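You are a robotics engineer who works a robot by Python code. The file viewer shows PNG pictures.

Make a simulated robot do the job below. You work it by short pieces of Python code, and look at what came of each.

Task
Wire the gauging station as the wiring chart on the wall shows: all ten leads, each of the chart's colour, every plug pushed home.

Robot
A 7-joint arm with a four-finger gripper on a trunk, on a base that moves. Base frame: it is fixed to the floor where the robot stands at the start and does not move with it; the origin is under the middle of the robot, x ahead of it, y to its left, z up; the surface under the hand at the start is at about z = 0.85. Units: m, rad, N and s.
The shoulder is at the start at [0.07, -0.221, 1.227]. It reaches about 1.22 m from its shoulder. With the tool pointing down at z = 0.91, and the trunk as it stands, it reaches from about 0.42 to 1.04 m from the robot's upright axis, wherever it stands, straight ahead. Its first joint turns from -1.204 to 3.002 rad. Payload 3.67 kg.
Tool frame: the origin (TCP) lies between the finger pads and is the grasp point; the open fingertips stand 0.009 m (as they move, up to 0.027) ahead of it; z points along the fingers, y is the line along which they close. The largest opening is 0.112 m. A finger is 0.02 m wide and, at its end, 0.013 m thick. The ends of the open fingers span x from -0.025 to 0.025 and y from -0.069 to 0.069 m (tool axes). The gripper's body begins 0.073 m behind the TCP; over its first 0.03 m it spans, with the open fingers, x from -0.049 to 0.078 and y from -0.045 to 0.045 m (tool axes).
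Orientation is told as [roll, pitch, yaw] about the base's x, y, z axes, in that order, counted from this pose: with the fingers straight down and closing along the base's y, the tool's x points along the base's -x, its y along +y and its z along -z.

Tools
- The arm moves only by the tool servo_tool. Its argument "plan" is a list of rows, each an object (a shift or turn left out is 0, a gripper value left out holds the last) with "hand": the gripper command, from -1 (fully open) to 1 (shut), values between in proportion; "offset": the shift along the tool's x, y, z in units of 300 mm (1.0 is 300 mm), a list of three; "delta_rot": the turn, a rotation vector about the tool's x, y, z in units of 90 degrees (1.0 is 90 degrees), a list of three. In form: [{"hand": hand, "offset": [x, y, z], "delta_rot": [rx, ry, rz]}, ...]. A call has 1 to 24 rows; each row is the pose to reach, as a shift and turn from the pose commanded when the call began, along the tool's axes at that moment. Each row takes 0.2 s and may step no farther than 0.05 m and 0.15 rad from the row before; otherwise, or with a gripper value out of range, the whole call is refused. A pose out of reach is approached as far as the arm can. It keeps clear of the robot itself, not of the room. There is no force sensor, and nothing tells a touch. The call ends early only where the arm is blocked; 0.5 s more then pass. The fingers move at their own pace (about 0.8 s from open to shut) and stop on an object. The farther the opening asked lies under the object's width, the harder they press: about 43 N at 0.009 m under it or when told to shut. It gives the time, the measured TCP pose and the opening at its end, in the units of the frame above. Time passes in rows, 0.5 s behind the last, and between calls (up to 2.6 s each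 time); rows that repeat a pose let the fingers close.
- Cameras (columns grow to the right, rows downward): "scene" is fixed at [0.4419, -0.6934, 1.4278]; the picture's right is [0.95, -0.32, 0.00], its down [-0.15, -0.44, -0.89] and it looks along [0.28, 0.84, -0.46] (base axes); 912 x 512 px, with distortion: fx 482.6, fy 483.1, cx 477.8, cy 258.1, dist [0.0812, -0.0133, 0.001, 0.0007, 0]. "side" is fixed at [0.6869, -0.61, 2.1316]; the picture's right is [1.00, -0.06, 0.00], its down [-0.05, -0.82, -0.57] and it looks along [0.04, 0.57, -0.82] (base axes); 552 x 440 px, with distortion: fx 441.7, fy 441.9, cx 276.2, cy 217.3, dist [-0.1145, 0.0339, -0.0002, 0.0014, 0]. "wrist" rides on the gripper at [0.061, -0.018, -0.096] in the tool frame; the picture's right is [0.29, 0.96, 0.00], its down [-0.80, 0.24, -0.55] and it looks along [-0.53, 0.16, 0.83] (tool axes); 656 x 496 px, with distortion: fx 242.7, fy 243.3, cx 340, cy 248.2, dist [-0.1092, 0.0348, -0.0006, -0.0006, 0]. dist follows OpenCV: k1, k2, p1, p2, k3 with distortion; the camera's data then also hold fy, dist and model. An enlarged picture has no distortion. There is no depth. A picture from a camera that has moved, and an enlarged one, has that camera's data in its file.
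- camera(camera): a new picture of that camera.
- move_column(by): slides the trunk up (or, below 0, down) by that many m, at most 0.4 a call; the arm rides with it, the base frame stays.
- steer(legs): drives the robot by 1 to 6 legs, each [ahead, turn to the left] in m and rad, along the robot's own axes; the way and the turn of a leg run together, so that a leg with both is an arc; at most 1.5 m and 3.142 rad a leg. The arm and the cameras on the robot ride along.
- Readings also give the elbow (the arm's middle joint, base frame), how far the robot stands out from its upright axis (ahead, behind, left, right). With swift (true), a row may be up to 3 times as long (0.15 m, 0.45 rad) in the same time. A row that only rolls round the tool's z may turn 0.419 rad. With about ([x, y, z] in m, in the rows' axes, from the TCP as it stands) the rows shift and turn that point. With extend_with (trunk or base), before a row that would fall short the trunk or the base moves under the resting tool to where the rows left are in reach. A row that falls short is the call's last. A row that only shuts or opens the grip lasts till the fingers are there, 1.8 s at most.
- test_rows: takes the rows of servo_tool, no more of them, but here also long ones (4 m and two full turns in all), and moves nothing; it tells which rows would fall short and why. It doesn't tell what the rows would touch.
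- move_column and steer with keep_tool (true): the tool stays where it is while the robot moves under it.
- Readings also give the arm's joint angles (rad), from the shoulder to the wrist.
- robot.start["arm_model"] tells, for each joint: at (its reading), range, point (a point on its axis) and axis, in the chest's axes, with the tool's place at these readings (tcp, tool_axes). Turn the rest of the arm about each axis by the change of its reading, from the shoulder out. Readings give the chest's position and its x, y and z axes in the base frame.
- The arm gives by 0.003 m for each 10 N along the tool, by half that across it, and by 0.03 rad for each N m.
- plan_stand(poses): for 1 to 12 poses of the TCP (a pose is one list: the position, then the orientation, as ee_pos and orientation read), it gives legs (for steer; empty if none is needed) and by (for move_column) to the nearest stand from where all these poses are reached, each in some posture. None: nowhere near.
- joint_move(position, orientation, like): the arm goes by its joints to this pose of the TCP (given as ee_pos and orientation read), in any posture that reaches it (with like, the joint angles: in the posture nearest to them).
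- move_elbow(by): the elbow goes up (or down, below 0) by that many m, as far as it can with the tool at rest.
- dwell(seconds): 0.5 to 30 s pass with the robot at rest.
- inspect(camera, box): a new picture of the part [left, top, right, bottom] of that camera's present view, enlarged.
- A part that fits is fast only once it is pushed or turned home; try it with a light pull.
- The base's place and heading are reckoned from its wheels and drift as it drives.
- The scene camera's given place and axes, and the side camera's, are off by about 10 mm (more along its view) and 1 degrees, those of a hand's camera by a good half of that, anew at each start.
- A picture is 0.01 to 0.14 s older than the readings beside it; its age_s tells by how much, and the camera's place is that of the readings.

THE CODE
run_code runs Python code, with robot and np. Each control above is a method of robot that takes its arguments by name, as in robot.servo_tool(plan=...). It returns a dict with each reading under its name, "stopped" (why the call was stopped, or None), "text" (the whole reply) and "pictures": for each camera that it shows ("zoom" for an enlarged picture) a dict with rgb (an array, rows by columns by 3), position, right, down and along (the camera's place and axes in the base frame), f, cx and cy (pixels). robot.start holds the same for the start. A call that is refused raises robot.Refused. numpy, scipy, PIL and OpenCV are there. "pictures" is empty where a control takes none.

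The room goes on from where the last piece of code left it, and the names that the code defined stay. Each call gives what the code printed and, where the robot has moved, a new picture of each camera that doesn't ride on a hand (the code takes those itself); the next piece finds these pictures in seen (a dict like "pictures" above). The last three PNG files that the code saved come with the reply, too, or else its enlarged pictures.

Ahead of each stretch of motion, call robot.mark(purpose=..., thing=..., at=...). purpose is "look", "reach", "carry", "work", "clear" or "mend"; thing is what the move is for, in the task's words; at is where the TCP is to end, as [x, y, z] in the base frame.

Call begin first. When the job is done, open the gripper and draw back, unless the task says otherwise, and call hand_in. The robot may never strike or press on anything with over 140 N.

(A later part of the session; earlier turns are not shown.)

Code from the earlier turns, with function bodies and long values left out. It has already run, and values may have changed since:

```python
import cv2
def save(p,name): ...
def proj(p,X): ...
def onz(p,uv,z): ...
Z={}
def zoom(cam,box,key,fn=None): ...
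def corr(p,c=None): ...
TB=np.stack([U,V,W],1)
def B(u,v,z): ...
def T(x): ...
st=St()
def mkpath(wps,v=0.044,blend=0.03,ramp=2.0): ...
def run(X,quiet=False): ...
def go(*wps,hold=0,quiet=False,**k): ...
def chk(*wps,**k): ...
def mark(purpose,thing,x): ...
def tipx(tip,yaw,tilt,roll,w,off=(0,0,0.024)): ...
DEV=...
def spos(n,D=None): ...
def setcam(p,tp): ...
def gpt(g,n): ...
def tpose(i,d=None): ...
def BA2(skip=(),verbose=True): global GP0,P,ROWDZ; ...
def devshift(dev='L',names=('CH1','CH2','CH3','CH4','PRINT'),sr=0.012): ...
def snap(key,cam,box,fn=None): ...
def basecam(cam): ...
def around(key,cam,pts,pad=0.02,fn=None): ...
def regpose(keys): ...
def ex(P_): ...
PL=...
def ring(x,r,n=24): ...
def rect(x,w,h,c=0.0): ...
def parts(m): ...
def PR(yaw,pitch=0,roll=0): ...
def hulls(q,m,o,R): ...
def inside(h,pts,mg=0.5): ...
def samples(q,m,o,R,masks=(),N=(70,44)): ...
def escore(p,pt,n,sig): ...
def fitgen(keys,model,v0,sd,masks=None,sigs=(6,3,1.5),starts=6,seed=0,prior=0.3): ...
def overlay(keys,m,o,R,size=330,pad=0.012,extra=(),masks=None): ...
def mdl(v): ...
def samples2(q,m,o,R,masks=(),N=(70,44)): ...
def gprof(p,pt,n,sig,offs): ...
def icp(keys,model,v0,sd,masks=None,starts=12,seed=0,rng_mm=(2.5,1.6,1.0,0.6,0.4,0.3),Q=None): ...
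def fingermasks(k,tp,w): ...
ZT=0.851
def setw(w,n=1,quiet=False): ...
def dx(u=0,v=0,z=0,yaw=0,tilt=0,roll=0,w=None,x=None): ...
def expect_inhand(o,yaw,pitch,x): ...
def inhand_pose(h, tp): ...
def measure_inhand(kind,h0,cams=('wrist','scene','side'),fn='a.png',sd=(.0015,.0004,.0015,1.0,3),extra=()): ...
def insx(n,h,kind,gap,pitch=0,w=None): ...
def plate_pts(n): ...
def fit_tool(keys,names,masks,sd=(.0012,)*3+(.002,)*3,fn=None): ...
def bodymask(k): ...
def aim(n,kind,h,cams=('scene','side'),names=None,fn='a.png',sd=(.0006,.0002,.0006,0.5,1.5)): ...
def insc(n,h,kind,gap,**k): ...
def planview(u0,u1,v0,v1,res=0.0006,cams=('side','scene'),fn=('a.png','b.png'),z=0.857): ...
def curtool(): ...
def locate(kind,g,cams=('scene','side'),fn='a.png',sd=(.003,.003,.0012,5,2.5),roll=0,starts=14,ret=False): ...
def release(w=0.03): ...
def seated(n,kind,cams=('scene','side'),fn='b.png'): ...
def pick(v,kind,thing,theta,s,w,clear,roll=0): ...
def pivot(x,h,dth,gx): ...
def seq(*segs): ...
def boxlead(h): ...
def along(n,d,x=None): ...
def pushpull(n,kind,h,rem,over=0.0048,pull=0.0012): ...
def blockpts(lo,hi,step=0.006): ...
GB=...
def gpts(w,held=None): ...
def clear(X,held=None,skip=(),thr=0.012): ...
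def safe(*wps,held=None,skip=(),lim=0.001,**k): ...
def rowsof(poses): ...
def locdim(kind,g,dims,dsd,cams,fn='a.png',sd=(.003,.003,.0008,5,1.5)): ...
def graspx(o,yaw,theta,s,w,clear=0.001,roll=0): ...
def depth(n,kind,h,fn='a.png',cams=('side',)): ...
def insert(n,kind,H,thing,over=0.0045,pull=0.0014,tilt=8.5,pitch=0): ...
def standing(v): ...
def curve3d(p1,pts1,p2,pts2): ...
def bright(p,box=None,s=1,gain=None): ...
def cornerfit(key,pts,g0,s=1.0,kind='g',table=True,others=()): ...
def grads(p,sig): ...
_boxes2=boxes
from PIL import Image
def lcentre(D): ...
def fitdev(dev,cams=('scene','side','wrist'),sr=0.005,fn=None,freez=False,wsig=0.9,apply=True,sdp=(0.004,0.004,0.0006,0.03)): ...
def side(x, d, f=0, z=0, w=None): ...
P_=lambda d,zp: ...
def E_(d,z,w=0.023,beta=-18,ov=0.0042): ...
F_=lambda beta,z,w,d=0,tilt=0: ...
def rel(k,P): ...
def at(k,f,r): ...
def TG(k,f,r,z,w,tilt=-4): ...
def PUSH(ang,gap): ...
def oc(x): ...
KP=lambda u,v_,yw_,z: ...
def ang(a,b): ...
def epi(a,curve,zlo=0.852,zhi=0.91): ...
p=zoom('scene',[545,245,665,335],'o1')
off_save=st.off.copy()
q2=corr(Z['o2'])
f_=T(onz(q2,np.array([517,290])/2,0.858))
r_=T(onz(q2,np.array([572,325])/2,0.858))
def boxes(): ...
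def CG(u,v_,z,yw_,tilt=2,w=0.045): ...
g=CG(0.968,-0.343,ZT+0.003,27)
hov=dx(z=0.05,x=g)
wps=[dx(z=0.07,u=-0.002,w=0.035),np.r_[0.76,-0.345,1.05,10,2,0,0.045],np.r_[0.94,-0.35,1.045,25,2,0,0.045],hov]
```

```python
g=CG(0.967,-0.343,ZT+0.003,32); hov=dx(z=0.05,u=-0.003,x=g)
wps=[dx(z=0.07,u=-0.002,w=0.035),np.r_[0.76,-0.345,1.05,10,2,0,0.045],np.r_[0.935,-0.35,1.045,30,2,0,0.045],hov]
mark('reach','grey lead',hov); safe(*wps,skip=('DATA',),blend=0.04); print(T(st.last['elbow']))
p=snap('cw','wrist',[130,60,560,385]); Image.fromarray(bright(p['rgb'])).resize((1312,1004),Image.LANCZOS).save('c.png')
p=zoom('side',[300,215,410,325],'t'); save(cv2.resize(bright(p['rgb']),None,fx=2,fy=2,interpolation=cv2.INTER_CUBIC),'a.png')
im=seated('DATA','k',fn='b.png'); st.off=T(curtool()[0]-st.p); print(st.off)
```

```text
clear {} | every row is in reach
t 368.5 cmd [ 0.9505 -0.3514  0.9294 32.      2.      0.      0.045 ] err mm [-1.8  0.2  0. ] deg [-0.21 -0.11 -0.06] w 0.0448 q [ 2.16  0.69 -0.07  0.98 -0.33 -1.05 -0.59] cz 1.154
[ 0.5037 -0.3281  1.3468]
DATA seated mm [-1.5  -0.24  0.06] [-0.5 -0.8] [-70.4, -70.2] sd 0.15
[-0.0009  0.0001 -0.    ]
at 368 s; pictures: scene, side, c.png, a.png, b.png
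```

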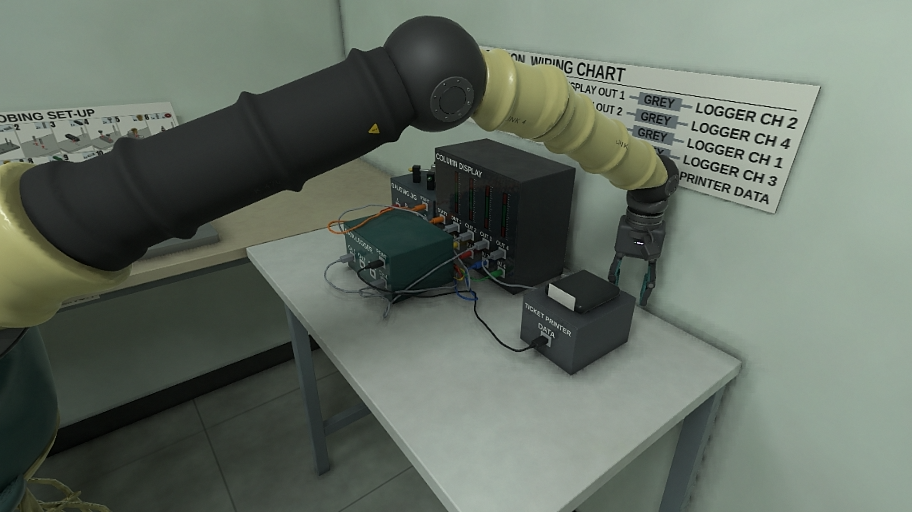

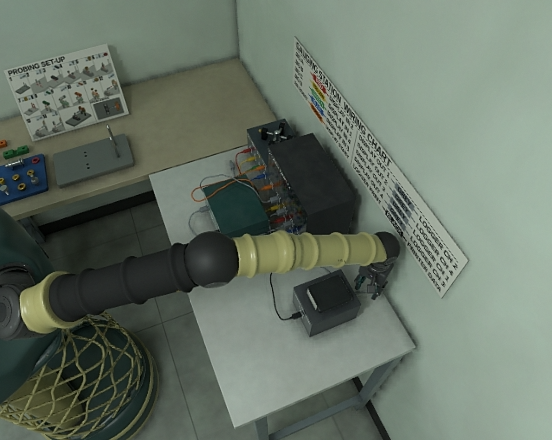

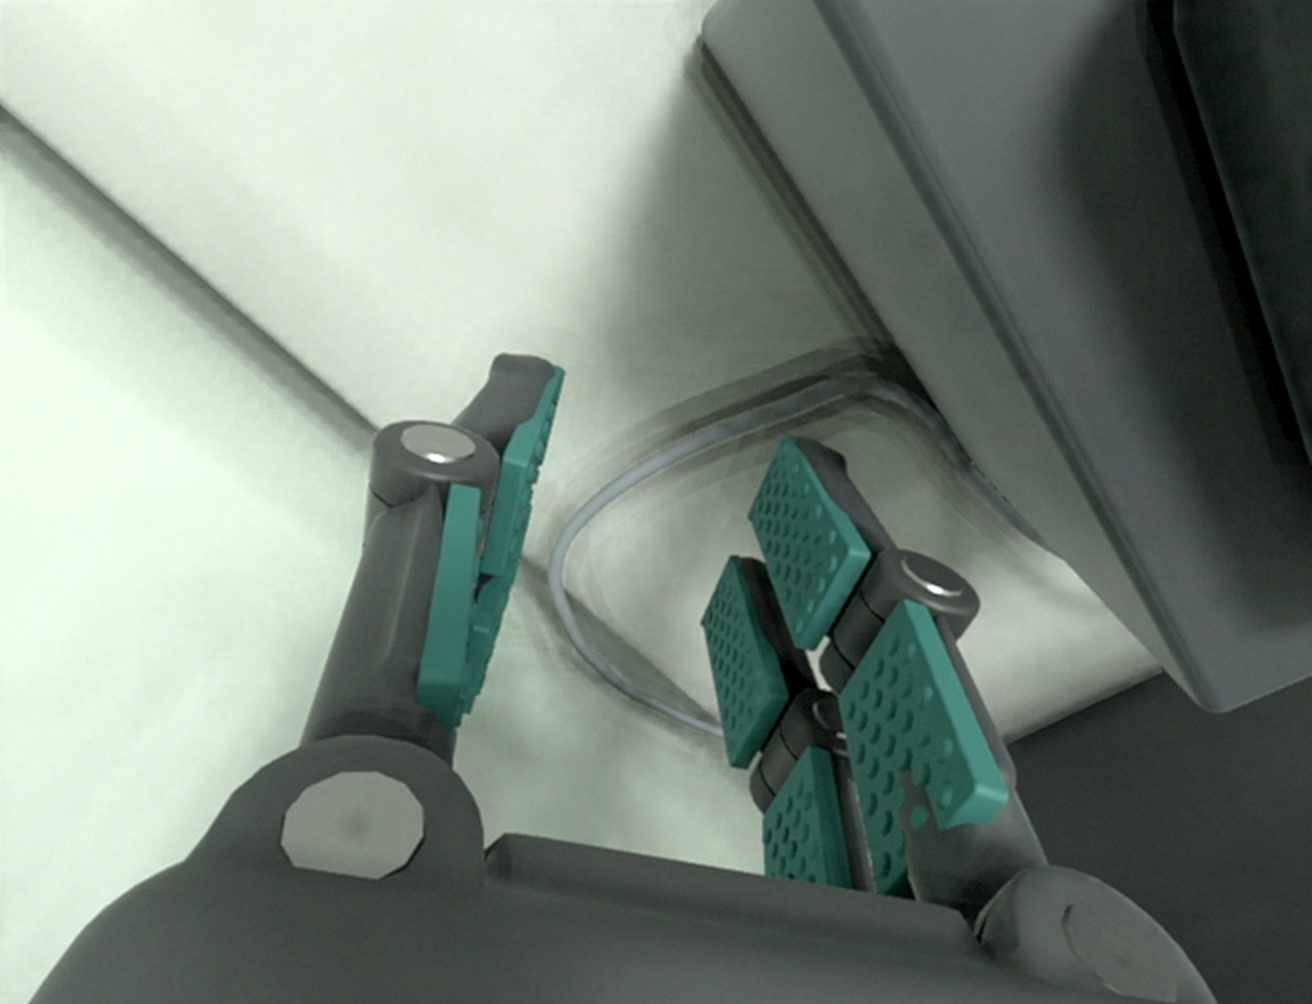

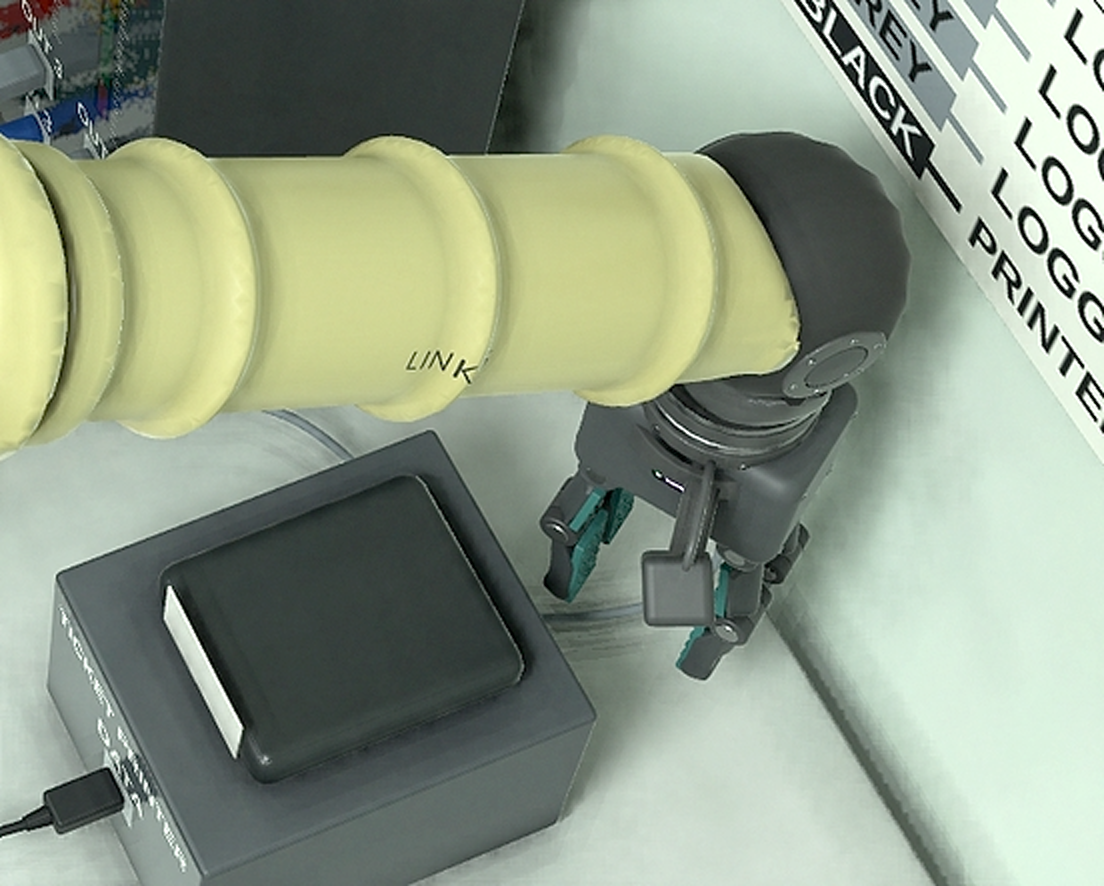

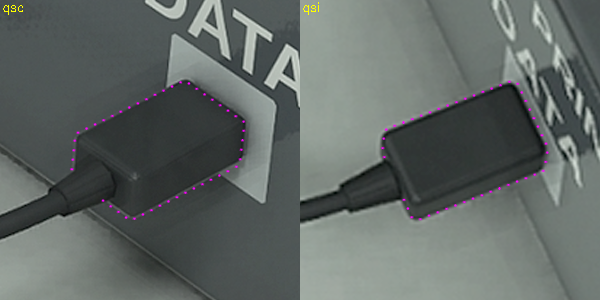

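```python
print(st.x, st.off)
p=robot.camera(camera='wrist')['pictures']['wrist']; save(p,'a.png')
p=robot.camera(camera='side')['pictures']['side']; save(p,'b.png')
p=robot.camera(camera='scene')['pictures']['scene']; save(p,'c.png')
```

```text
[ 0.9505 -0.3514  0.9294 32.      2.      0.      0.045 ] [-0.0009  0.0001 -0.    ]
at 368 s; pictures: a.png, b.png, c.png
```

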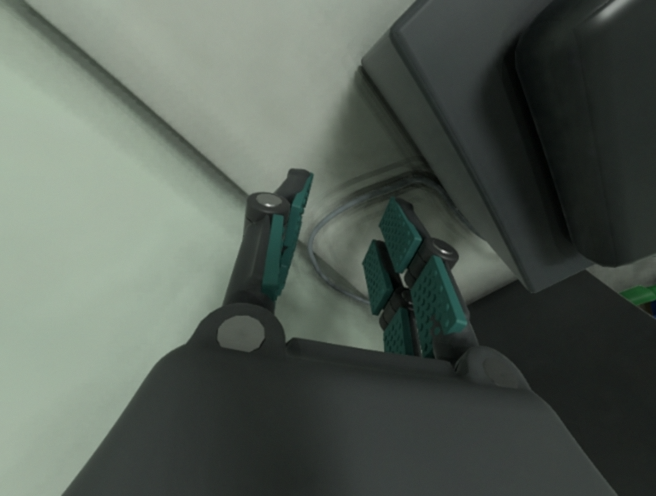

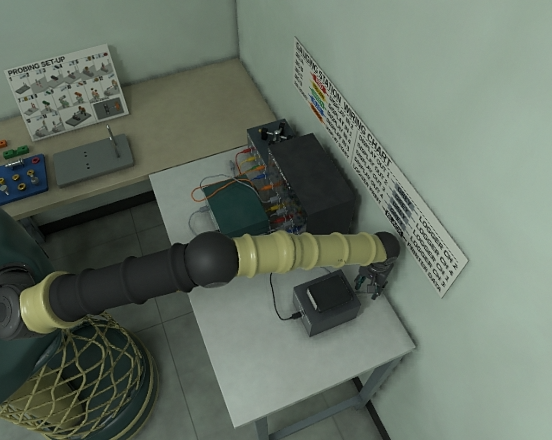

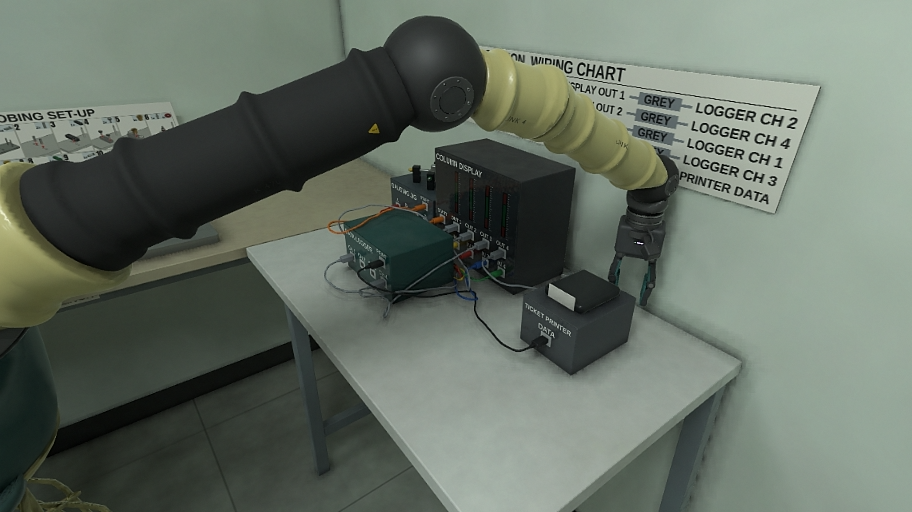

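```python
p=snap('cw','wrist',[270,140,500,330]); q=corr(p)
im=bright(p); print(im.shape)
def grid(im,q,us,vs,z,col=(255,255,0)):
    im=im.copy()
    for u in us:
        for v_ in vs:
            uv=proj(q,B(u,v_,z))
            if 0<uv[0]<im.shape[1] and 0<uv[1]<im.shape[0]:
                cv2.circle(im,(int(uv[0]),int(uv[1])),2,col,-1); cv2.putText(im,'%.2f,%.2f'%(u,v_),(int(uv[0])+3,int(uv[1])-3),0,0.33,col,1)
    return im
save(grid(im,q,np.arange(0.86,1.011,0.02),np.arange(-0.42,-0.2,0.02),0.855),'a.png')
save(im,'b.png')
p2=around('cs','side',[B(0.88,-0.15,0.86),B(1.0,-0.4,0.86)],0.03); save(bright(p2),'c.png')
```

```text
(502, 656, 3)
at 368 s; pictures: a.png, b.png, c.png
```

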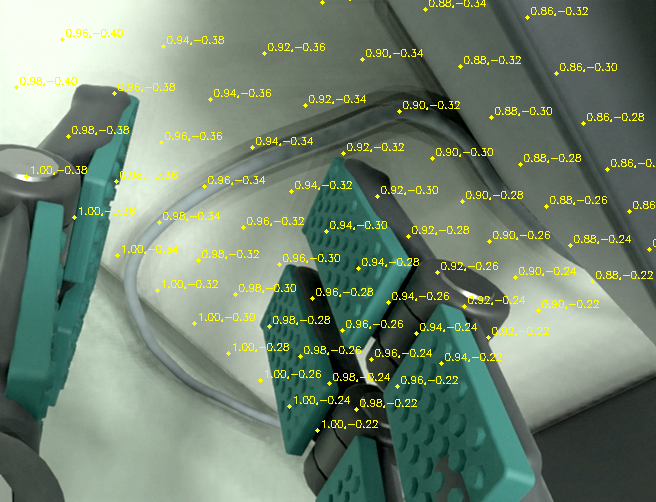

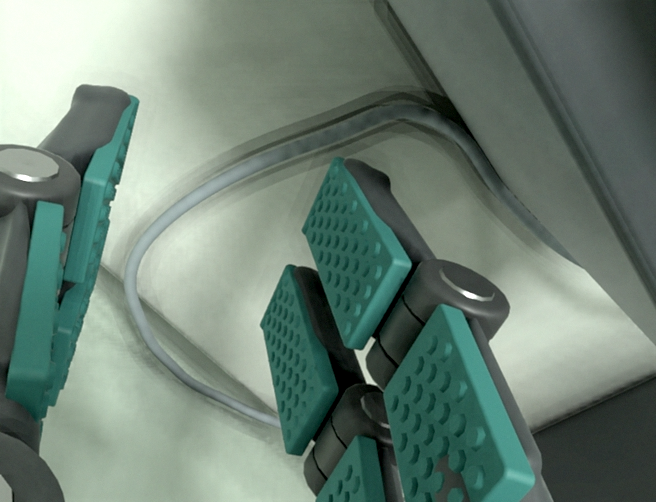

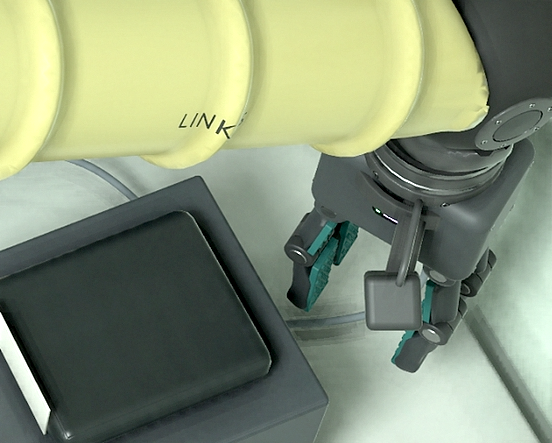

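```python
g=oc(CG(0.967,-0.343,ZT+0.003,32)); print(g, clear(mkpath([g])), chk(g)[:100])
# heights by triangulation
pw=corr(Z['cw']); ps=corr(Z['cs'])
W=np.array([[400,108],[350,125],[300,143],[250,165],[200,190],[160,222],[135,260],[133,300]])
for uv in W:
    s=[]
    for z in (0.853,0.86,0.87):
        X=onz(pw,uv,z); s.append((np.round(T(X)[:2],3),np.round(proj(ps,X))))
    print(uv,s)
gs=g.copy(); gs[6]=0
P1=[CG(0.962,-0.338,0.895,30,w=0),CG(0.94,-0.30,0.897,-10,w=0),CG(0.925,-0.262,0.897,-40,w=0),CG(0.90,-0.238,0.897,-40,w=0)]
x0=st.x.copy(); st.x=gs
for k,P in enumerate([P1]):
    print([np.round(a,3) for a in P]); print(clear(mkpath(P)))
st.x=x0
print(GB.keys(), {k:(v.min(0),v.max(0)) for k,v in GB.items()})
print(PL['grey'] if 'grey' in PL else PL.keys())
```

```text
[ 0.9544 -0.3515  0.8794 32.      2.      0.      0.045 ] {'cam/Ptop': (9.1, 1), 'box/wall': (11.0, 2)} every row is in reach
[400 108] [(array([ 0.899, -0.32 ]), array([240., 325.])), (array([ 0.899, -0.323]), array([246., 324.])), (array([ 0.9  , -0.328]), array([253., 323.]))]
[350 125] [(array([ 0.913, -0.325]), array([270., 324.])), (array([ 0.913, -0.329]), array([275., 323.])), (array([ 0.912, -0.333]), array([281., 322.]))]
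[300 143] [(array([ 0.928, -0.331]), array([301., 322.])), (array([ 0.927, -0.334]), array([305., 321.])), (array([ 0.926, -0.338]), array([309., 321.]))]
[250 165] [(array([ 0.945, -0.335]), array([334., 318.])), (array([ 0.943, -0.338]), array([336., 317.])), (array([ 0.941, -0.342]), array([339., 317.]))]
[200 190] [(array([ 0.962, -0.339]), array([368., 312.])), (array([ 0.96 , -0.342]), array([369., 312.])), (array([ 0.957, -0.346]), array([371., 311.]))]
[160 222] [(array([ 0.981, -0.339]), array([399., 299.])), (array([ 0.978, -0.342]), array([399., 299.])), (array([ 0.973, -0.346]), array([399., 300.]))]
[135 260] [(array([ 0.998, -0.334]), array([423., 279.])), (array([ 0.994, -0.337]), array([422., 279.])), (array([ 0.989, -0.341]), array([421., 281.]))]
[133 300] [(array([ 1.011, -0.322]), array([433., 250.])), (array([ 1.007, -0.325]), array([431., 252.])), (array([ 1.001, -0.33 ]), array([430., 255.]))]
[array([ 0.948, -0.346,  0.92 , 30.   ,  2.   ,  0.   ,  0.   ]), array([  0.924,  -0.297,   0.922, -10.   ,   2.   ,   0.   ,   0.   ]), array([  0.913,  -0.252,   0.922, -40.   ,   2.   ,   0.   ,   0.   ]), array([  0.888,  -0.228,   0.922, -40.   ,   2.   ,   0.   ,   0.   ])]
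Traceback (most recent call last):
  File "code188", line 2, in boxes
    o=_boxes2(); o['P']=(B(0.8055,-0.3415,0.902),TB,np.array([0.0805,0.0655,0.052])); o['Ptop']=(B(0.811,-0.344,0.971),TB,np.array([0.058,0.05,0.019])); o['wall']=(B(1.114,0,1.5),TB,np.array([0.1,2,1.5])); return o
  File "code53", line 5, in boxes
    o=_boxes(); u0=T(X_probe)[0]-0.003; o['Jtop']=(B((u0+0.975)/2,0.28,0.985),TB,np.array([(0.975-u0)/2,0.09,0.022])); return o
  File "code42", line 10, in boxes
    Rd=Rot.from_euler('z',DEV[SOCK[n][0]]['yaw']).as_matrix(); out[n]=(spos(n)-0.018*Rd[:,0],Rd,np.array([0.018,0.008,0.007]))
                                                                       ~~~~^^^
  File "code17", line 11, in spos
    return d['o']+i*d['sp']*np.array([-np.sin(d['yaw']),np.cos(d['yaw']),0])+j*ROWDZ*W
           ~~~~~~~~~~~~~~~~~~~~~~~~~~~~~~~~~~~~~~~~~~~~~~~~~~~~~~~~~~~~~~~~~^~~~~~~~~~
ValueError: operands could not be broadcast together with shapes (3,) (8,2)
at 368 s; pictures: scene, side
```

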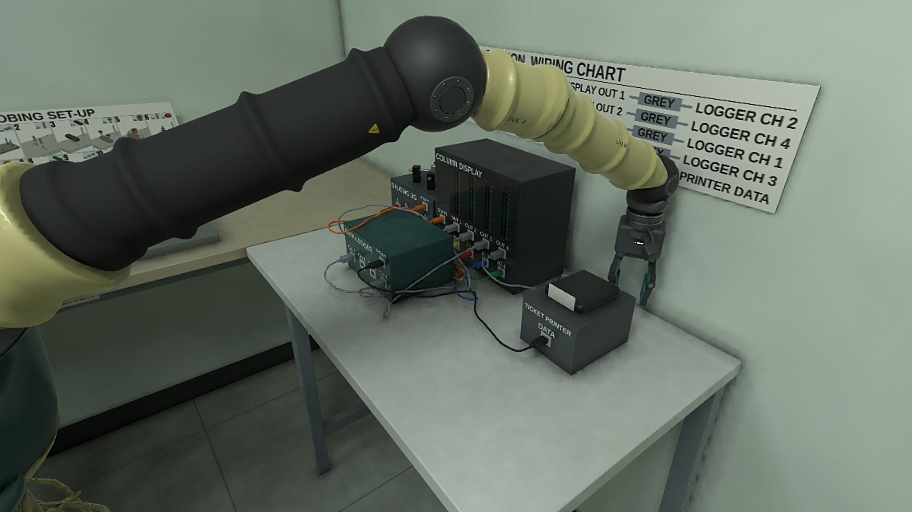

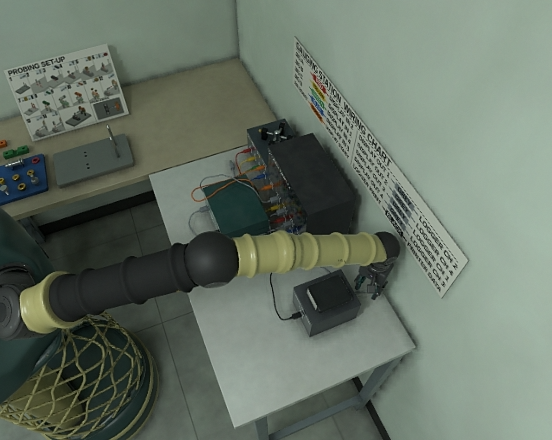

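```python
st.x=x0.copy(); W=np.array([0,0,1.0]); print(st.x, T(st.p))
import types,dis
def gl(code):
    s=set(i.argval for i in dis.get_instructions(code) if i.opname=='LOAD_GLOBAL')
    for c in code.co_consts:
        if isinstance(c,types.CodeType): s|=gl(c)
    return s
G_=globals(); used={}
for n_,f_ in list(G_.items()):
    if isinstance(f_,types.FunctionType) and f_.__globals__ is G_:
        for s_ in gl(f_.__code__):
            if s_ in G_ and not isinstance(G_[s_],(types.FunctionType,types.ModuleType,type)): used.setdefault(s_,[]).append(n_)
for k_,v_ in used.items(): print(k_,type(G_[k_]).__name__,getattr(G_[k_],'shape',''),v_[:6])
print(T(spos('CH3')),T(spos('OUT4')))
```

```text
[ 0.9505 -0.3514  0.9294 32.      2.      0.      0.045 ] [ 0.9505 -0.3514  0.9294]
Z dict  ['zoom', 'BA', 'detect', 'BA2', 'devshift', 'regpose']
robot Robot <function Robot.__getattr__.<locals>.call at 0x7f7aeb20f100> ['zoom', 'mosaic', 'test', 'run', 'chk', 'mark']
OBS dict  ['add', 'BA', 'BA2']
CORR dict  ['corr', 'BA', 'BA2']
FIX dict  ['BA']
TB ndarray (3, 3) ['B', 'T', 'orthoT', 'boxes', '_boxes', '_boxes2']
R0 ndarray (3, 3) ['rpy2R', 'R2rpy', 'RT', 'R2ytr', 'inhand_pose']
A0 float64 () ['RT', 'show', 'R2ytr', 'BA2', 'PR', 'insx']
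st St  ['rowsof', 'sync', 'mkpath', 'run', 'rep', 'snap']
w float64 () ['KP']
q0 ndarray (7,) ['fk']
AP ndarray (7, 3) ['fk']
AM dict  ['fk']
AX ndarray (7, 3) ['fk']
TA ndarray (3, 3) ['fk']
QR ndarray (7, 2) ['ik']
W ndarray (3,) ['facemap', 'spos', 'findplate', 'plate_pts', 'fit_tool']
SOCK dict  ['spos', 'findplate', 'detect', 'insx', 'plate_pts', 'aim']
ROWDZ float64 () ['spos', 'BA2']
DEV dict  ['spos', 'findplate', 'BA2', 'insx', 'plate_pts', 'aim']
SOBS dict  ['detect', 'BA2']
PC ndarray (3,) ['toolpose', 'setcam']
RC ndarray (3, 3) ['toolpose', 'setcam']
TP dict  ['tpose', 'BA2', 'regpose']
DP dict  ['tpose', 'BA2', 'regpose']
U ndarray (3,) ['BA2']
GOBS list  ['BA2']
POSE dict  ['BA2', 'regpose']
GP0 ndarray (7,) ['BA2']
EPOCH dict  ['BA2']
S0 dict  ['devshift', 'basecam']
TPW dict  ['snap', 'regpose', 'measure_inhand', 'fit_tool', 'aim', 'depth']
SZ dict  ['around']
CW dict  ['grads']
PL dict  ['mdl', 'measure_inhand', 'insx', 'aim', 'depth', 'locate']
ZT float  ['graspx', '_boxes', 'standing', 'cornerfit', 'E_', 'F_']
GB dict  ['gpts']
DONE dict  ['insert', '_boxes']
X_probe ndarray (3,) ['_boxes2']
g0 ndarray (7,) ['P_']
ff ndarray (3,) ['E_']
off0 ndarray (3,) ['E_']
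yw float64 () ['E_', 'F_']
vs6 ndarray (6,) ['E_']
rr ndarray (3,) ['E_', 'F_']
cen ndarray (3,) ['F_']
s4 ndarray (3,) ['PUSH']
cor ndarray (3,) ['PUSH']
yl float64 () ['PUSH']
fn_ ndarray (3,) ['PUSH']
q2 dict  ['epi']
q1 dict  ['epi']
[0.5924 0.0497 0.8929] [ 0.82  -0.114  0.941]
at 368 s; pictures: none, as the robot has not moved
```

```python
x0=st.x.copy()
try:
    st.x=gs.copy()
    for P in ([CG(0.962,-0.338,0.895,30,w=0),CG(0.94,-0.30,0.897,-10,w=0),CG(0.925,-0.262,0.897,-40,w=0),CG(0.90,-0.238,0.897,-40,w=0)],
              [CG(0.962,-0.338,0.90,30,w=0),CG(0.94,-0.30,0.90,0,w=0),CG(0.925,-0.25,0.90,-20,w=0),CG(0.88,-0.232,0.90,-20,w=0),CG(0.76,-0.235,0.90,-10,w=0)],
              [CG(0.962,-0.338,0.90,30,w=0),CG(0.94,-0.30,0.90,0,w=0),CG(0.925,-0.25,0.90,-20,w=0),CG(0.88,-0.228,0.90,-10,w=0),CG(0.76,-0.228,0.90,0,w=0)]):
        print(clear(mkpath(P)))
finally: st.x=x0
print({k:(np.round(v.min(0),3),np.round(v.max(0),3)) for k,v in GB.items()})
print(PL.keys(), PL['grey'] if 'grey' in PL else '')
```

```text
{'box/wall': (11.5, 0), 'cam/Ptop': (3.8, 1), 'fing/P': (-1.6, 9), 'body/Ptop': (6.2, 9), 'fing/Ptop': (8.5, 9), 'cam/D': (10.4, 12)}
{'box/wall': (11.4, 0), 'cam/Ptop': (5.9, 1), 'fing/P': (-3.3, 7), 'body/Ptop': (9.5, 7), 'fing/Ptop': (9.8, 7)}
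{'box/wall': (11.4, 0), 'cam/Ptop': (5.9, 1), 'fing/P': (-3.3, 7), 'body/Ptop': (9.6, 7), 'fing/Ptop': (9.8, 7)}
{'body': (array([-0.031, -0.043, -0.14 ]), array([ 0.031,  0.043, -0.075])), 'box': (array([-0.049, -0.018, -0.122]), array([-0.03 ,  0.018, -0.084])), 'cam': (array([ 0.048, -0.038, -0.128]), array([ 0.084,  0.002, -0.09 ])), 'wrist': (array([-0.052, -0.052, -0.25 ]), array([ 0.052,  0.052, -0.15 ]))}
dict_keys(['r', 'o', 'g', 'k']) 
at 368 s; pictures: none, as the robot has not moved
```

```python
mark('reach','grey lead (OUT 4), its cable',g)
safe(g,v=0.025,ramp=1.5)
setw(0.0)
print(st.last['width'])
p=snap('cw','wrist',[250,150,480,330]); save(bright(p),'a.png')
```

```text
clear {'cam/Ptop': (8.9, 1), 'box/wall': (11.0, 3)} | every row is in reach
t 369.7 cmd [ 0.9544 -0.3515  0.8794 32.      2.      0.      0.045 ] err mm [-1.8  1.1  2.2] deg [ 0.02 -0.4   0.17] w 0.0448 q [ 2.08  0.7  -0.04  0.95 -0.31 -1.02 -0.61] cz 1.1541
t 370.4 cmd [ 0.9544 -0.3515  0.8794 32.      2.      0.      0.    ] err mm [-0.8  0.7  0.5] deg [ 0.02 -0.4   0.17] w 0.0002 q [ 2.07  0.7  -0.04  0.95 -0.31 -1.02 -0.61] cz 1.1539
0.0002
at 370 s; pictures: scene, side, a.png
```

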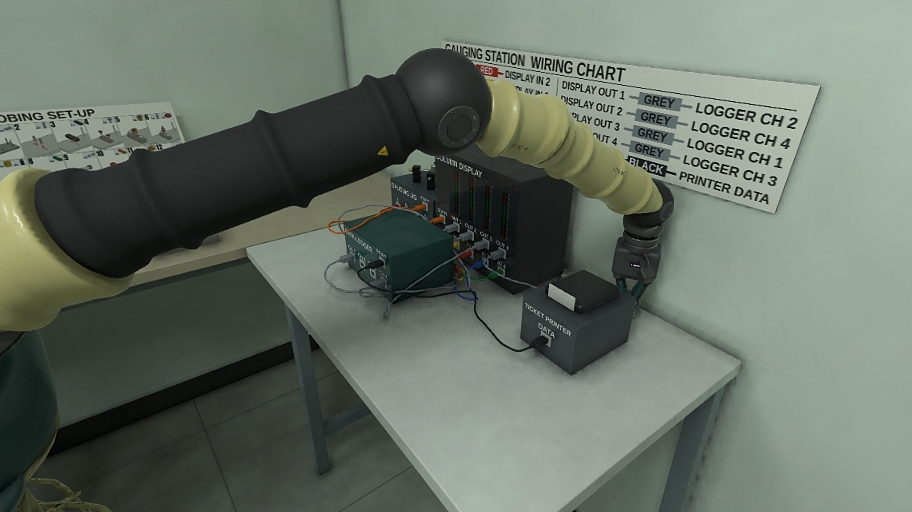

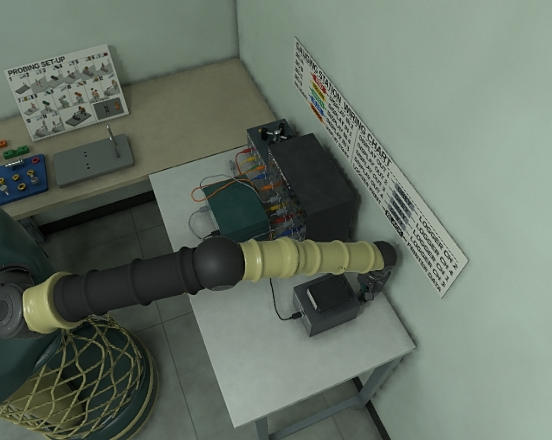

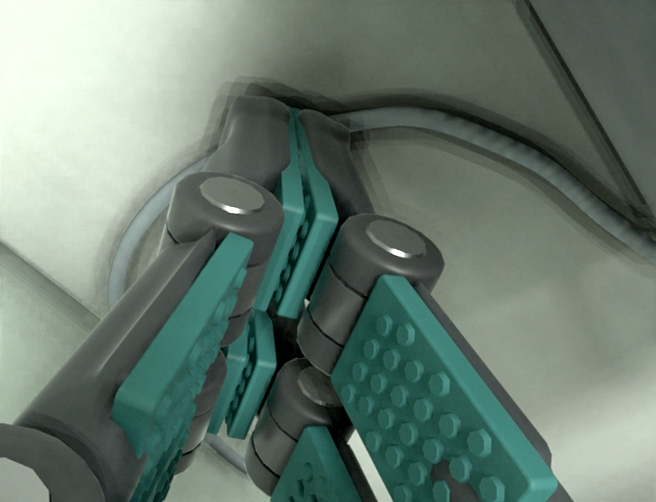

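```python
p=snap('cw','wrist',[300,160,400,240]); save(bright(p),'a.png')
p=snap('cw2','wrist',[280,220,400,330]); save(bright(p),'b.png')
p2=around('cs','side',[B(0.93,-0.3,0.86),B(1.0,-0.38,0.86)],0.02); save(bright(p2),'c.png')
print(st.last['width'], T(st.last['ee_pos']))
```

```text
0.0002 [ 0.9536 -0.3509  0.8799]
at 370 s; pictures: a.png, b.png, c.png
```

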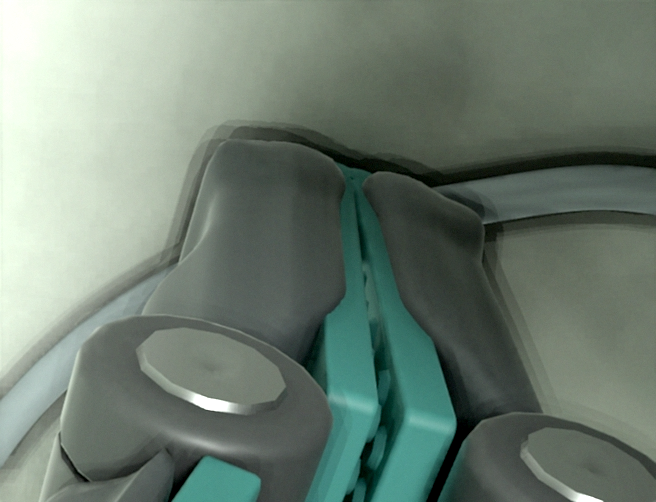

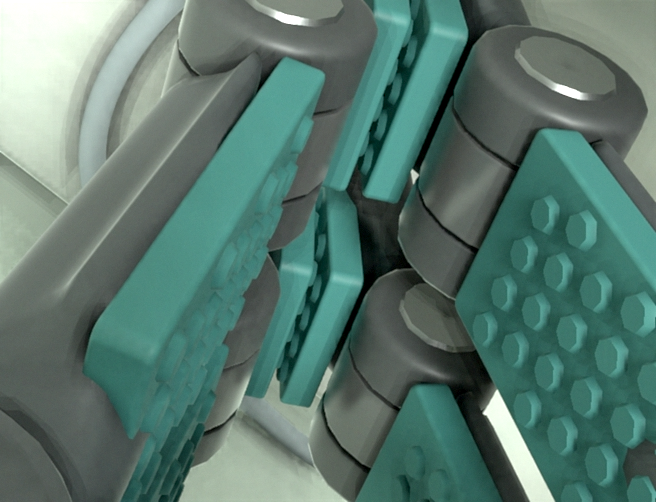

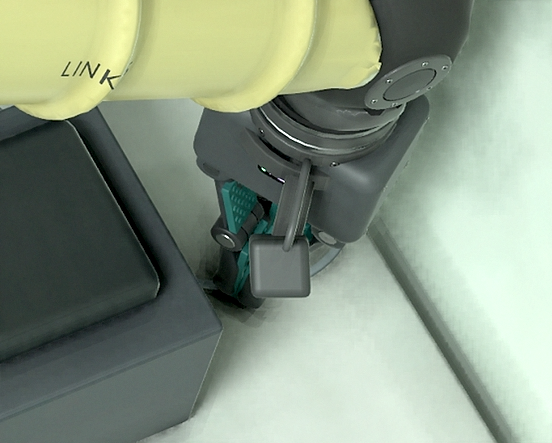

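```python
x1=dx(z=0.008,w=0.04,tilt=-1.5); mark('mend','grey lead (OUT 4), its cable',x1)
print(clear(mkpath([x1])))
run([dx(z=0.004,w=0.02,tilt=-0.5),x1,x1,x1])
p=snap('cw','wrist',[270,150,470,310]); q=corr(p); im=bright(p)
save(grid(im,q,np.arange(0.88,1.011,0.02),np.arange(-0.40,-0.2,0.02),0.8532),'a.png'); save(im,'b.png')
```

```text
{'box/wall': (9.1, 1), 'cam/Ptop': (10.5, 0), 'body/wall': (11.1, 1), 'wrist/wall': (9.2, 1)}
t 371.6 cmd [ 0.9544 -0.3515  0.8874 32.      0.5     0.      0.04  ] err mm [-1.7  1.  -1.5] deg [-0.1  -0.21  0.29] w 0.0399 q [ 2.07  0.69 -0.04  0.93 -0.31 -1.05 -0.6 ] cz 1.154
at 372 s; pictures: scene, side, a.png, b.png
```

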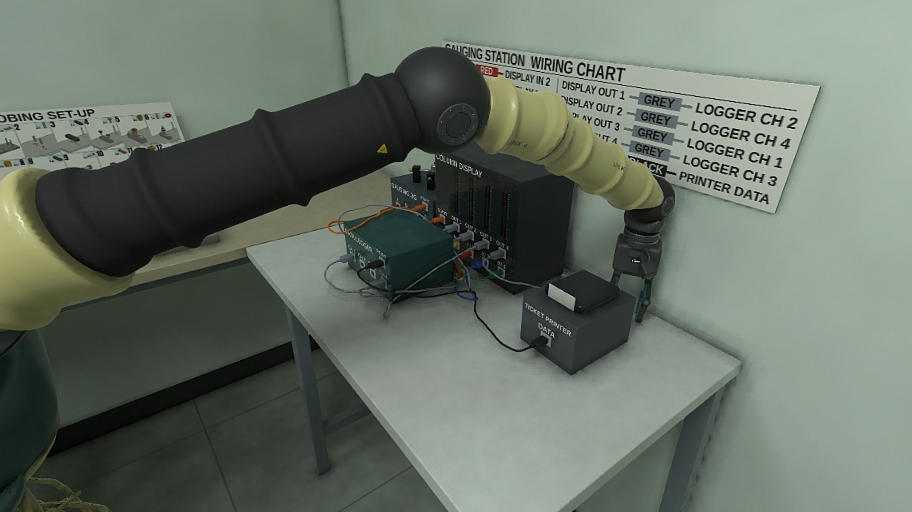

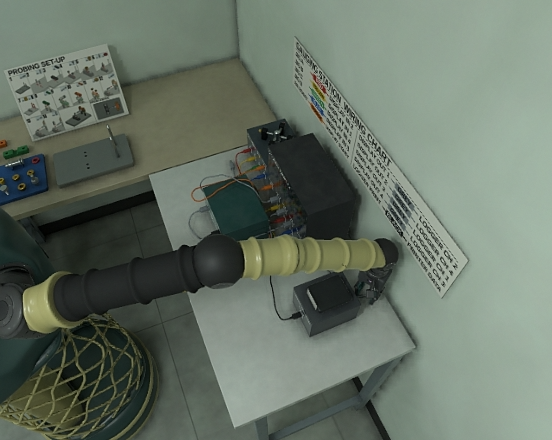

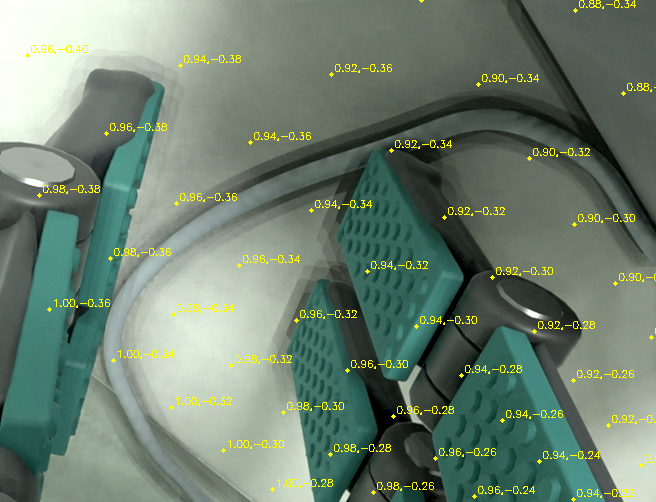

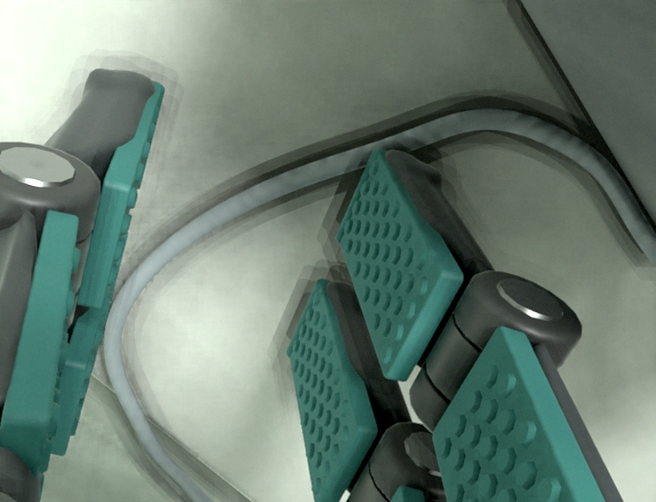

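```python
for yw_ in (10,15,20,25,32):
    for u_ in (0.955,0.958,0.961):
        xx=np.array([u_,-0.3515,0.8765,yw_,0,0,0.04]); x0=st.x.copy()
        try: st.x=xx; print(yw_,u_,clear([xx]))
        finally: st.x=x0
```

```text
10 0.955 {'box/wall': (7.6, 0), 'cam/Ptop': (2.9, 0), 'wrist/wall': (7.2, 0)}
10 0.958 {'box/wall': (4.6, 0), 'cam/Ptop': (5.9, 0), 'wrist/wall': (4.2, 0)}
10 0.961 {'box/wall': (1.6, 0), 'cam/Ptop': (8.9, 0), 'wrist/wall': (1.2, 0)}
15 0.955 {'box/wall': (7.0, 0), 'cam/Ptop': (4.3, 0), 'wrist/wall': (7.0, 0)}
15 0.958 {'box/wall': (4.0, 0), 'cam/Ptop': (7.3, 0), 'wrist/wall': (4.0, 0)}
15 0.961 {'body/wall': (11.9, 0), 'box/wall': (1.0, 0), 'cam/Ptop': (10.3, 0), 'wrist/wall': (1.0, 0)}
20 0.955 {'box/wall': (6.8, 0), 'cam/Ptop': (6.4, 0), 'wrist/wall': (7.2, 0)}
20 0.958 {'box/wall': (3.8, 0), 'cam/Ptop': (9.4, 0), 'wrist/wall': (4.2, 0)}
20 0.961 {'body/wall': (9.2, 0), 'box/wall': (0.8, 0), 'wrist/wall': (1.2, 0)}
25 0.955 {'box/wall': (7.0, 0), 'cam/Ptop': (9.0, 0), 'wrist/wall': (7.2, 0)}
25 0.958 {'body/wall': (9.7, 0), 'box/wall': (4.0, 0), 'wrist/wall': (4.2, 0)}
25 0.961 {'body/wall': (6.7, 0), 'box/wall': (1.0, 0), 'wrist/wall': (1.2, 0), 'fing/wall': (11.5, 0)}
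32 0.955 {'body/wall': (9.9, 0), 'box/wall': (7.9, 0), 'wrist/wall': (7.0, 0)}
32 0.958 {'body/wall': (6.9, 0), 'box/wall': (4.9, 0), 'wrist/wall': (4.0, 0), 'fing/wall': (11.6, 0)}
32 0.961 {'body/wall': (3.9, 0), 'box/wall': (1.9, 0), 'wrist/wall': (1.0, 0), 'fing/wall': (8.6, 0)}
at 372 s; pictures: none, as the robot has not moved
```

```python
g=np.array([0.9555,-0.3525,0.8763,22,0.3,0,0.04]); mark('reach','grey lead (OUT 4), its cable',g)
safe(dx(x=g,z=0.007),g,v=0.012,blend=0.003,ramp=1.2)
setw(0.0)
print(st.last['width'],T(st.last['ee_pos']))
p=snap('cw','wrist',[270,150,470,310]); save(bright(p),'a.png')
```

```text
clear {'body/wall': (11.3, 0), 'box/wall': (6.7, 2), 'cam/Ptop': (7.3, 2), 'wrist/wall': (8.0, 2), 'cam/P': (11.9, 2)} | every row is in reach
t 372.8 cmd [ 0.9555 -0.3525  0.8763 22.      0.3     0.      0.04  ] err mm [-0.9  1.   0.3] deg [-0.01 -0.13  0.11] w 0.0399 q [ 2.05  0.68 -0.07  0.92 -0.26 -1.04 -0.45] cz 1.154
t 373.7 cmd [ 0.9555 -0.3525  0.8763 22.      0.3     0.      0.    ] err mm [-0.4  0.5 -0.2] deg [-0.01 -0.24  0.11] w 0.0024 q [ 2.05  0.67 -0.07  0.92 -0.26 -1.04 -0.45] cz 1.154
0.0024 [ 0.9551 -0.352   0.8761]
at 374 s; pictures: scene, side, a.png
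```

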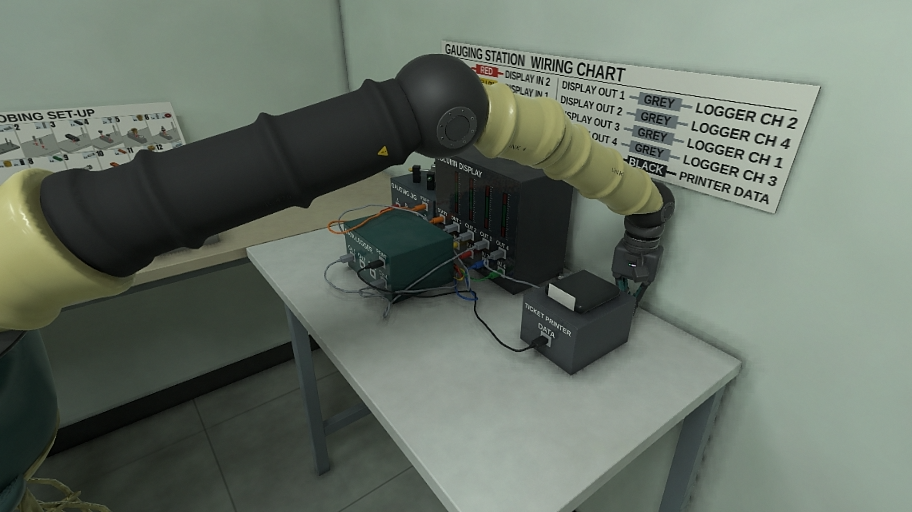

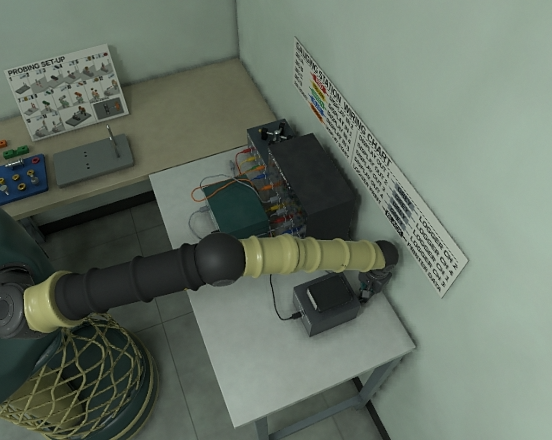

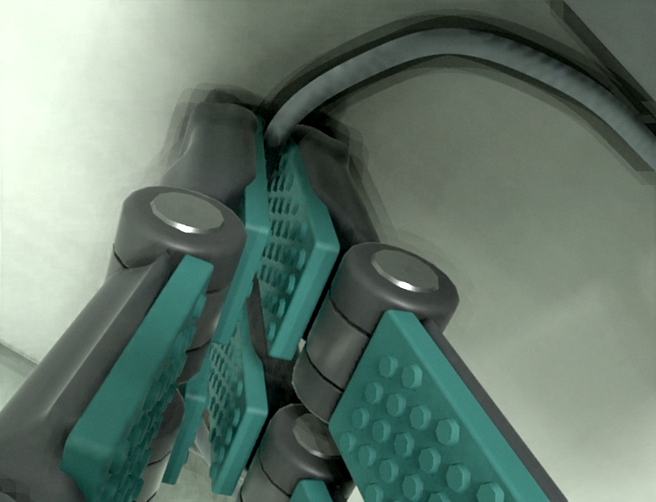

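```python
wp=[np.array([0.954,-0.345,0.922,20,1,0,0]),np.array([0.945,-0.285,0.930,2,1,0,0]),np.array([0.935,-0.232,0.930,-8,1,0,0]),np.array([0.84,-0.229,0.925,-4,1,0,0])]
mark('carry','grey lead (OUT 4), its cable',wp[-1])
safe(*wp,v=0.02,blend=0.02,lim=0.004)
print(st.last['width'])
p=snap('cw','wrist',[200,120,560,400]); save(bright(p),'a.png')
p2=around('cs','side',[B(0.8,-0.15,0.86),B(1.0,-0.36,0.86)],0.03); save(bright(p2),'b.png')
p2=around('cc','scene',[B(0.75,-0.15,0.86),B(1.0,-0.30,0.86)],0.03); save(bright(p2),'c.png')
```

```text
clear {'box/wall': (6.8, 0), 'cam/Ptop': (5.3, 2), 'wrist/wall': (8.1, 0), 'fing/P': (11.3, 12)} | every row is in reach
t 377.0 cmd [ 0.84  -0.229  0.925 -4.     1.     0.     0.   ] err mm [ 0.8 -0.6  0. ] deg [-0.25  0.09 -0.17] w 0.0024 q [ 2.35  0.47 -0.24  1.46 -0.19 -0.78  0.14] cz 1.158
0.0024
at 377 s; pictures: scene, side, a.png, b.png, c.png
```

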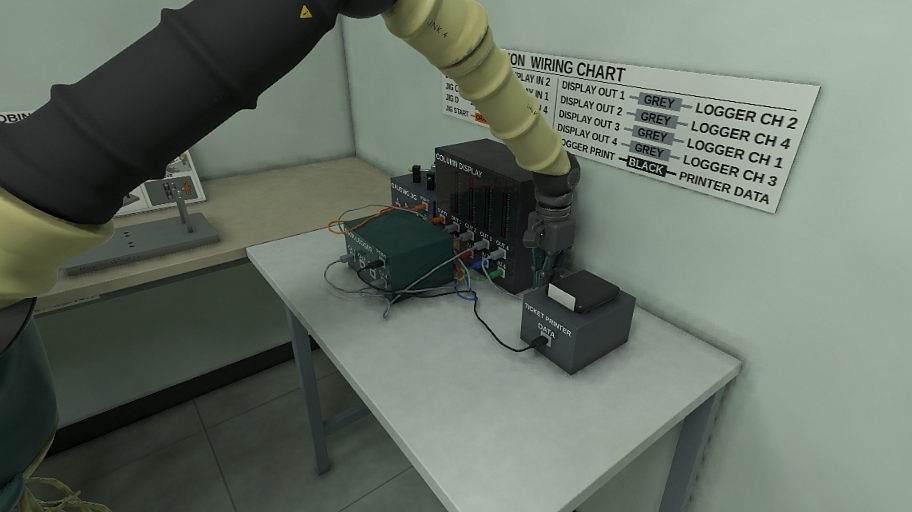

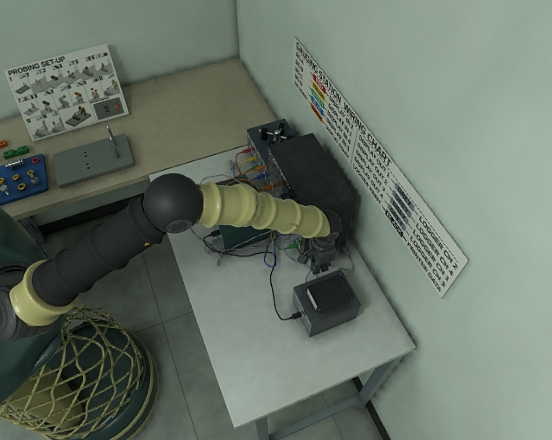

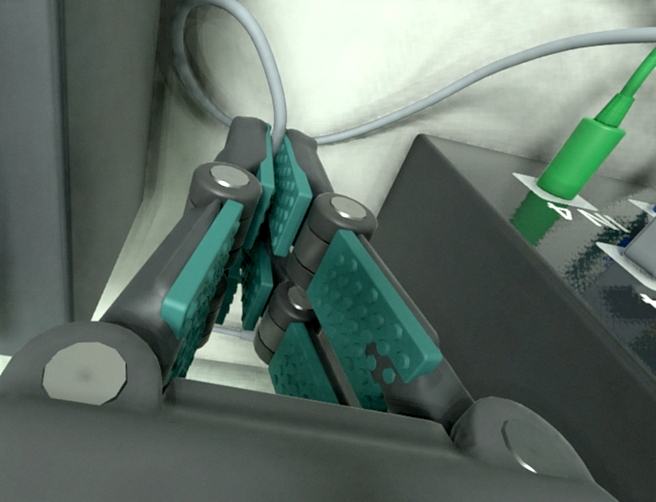

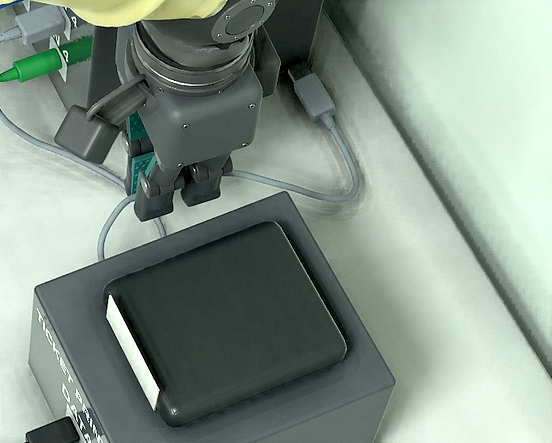

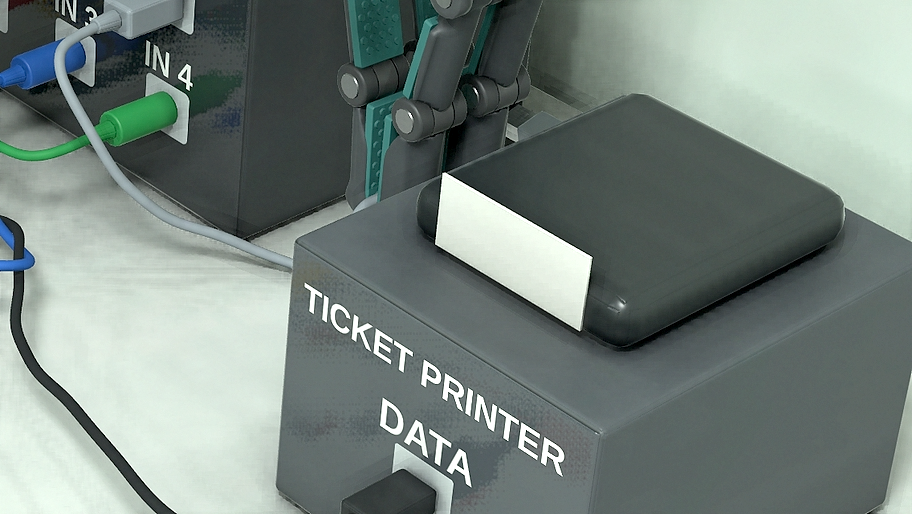

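```python
wp=[np.array([0.72,-0.229,0.918,-2,1,0,0]),np.array([0.64,-0.229,0.898,0,1,0,0])]
mark('carry','grey lead (OUT 4), its cable',wp[-1])
safe(*wp,v=0.018,blend=0.03,lim=0.004)
print(st.last['width'])
p=snap('cw','wrist',[160,60,600,400]); save(bright(p),'a.png')
p2=around('cs','side',[B(0.55,-0.12,0.86),B(0.92,-0.33,0.86)],0.03); save(bright(p2),'b.png')
p2=around('cc','scene',[B(0.55,-0.25,0.86),B(0.85,-0.15,0.90)],0.05); save(bright(p2),'c.png')
```

```text
clear {'fing/P': (10.0, 6)} | every row is in reach
t 380.3 cmd [ 0.64  -0.229  0.898  0.     1.     0.     0.   ] err mm [-1.3 -0.2  0.4] deg [-0.12  0.03  0.17] w 0.0024 q [ 2.57  0.41 -0.38  2.02 -0.26 -0.44  0.14] cz 1.1577
0.0024
at 380 s; pictures: scene, side, a.png, b.png, c.png
```

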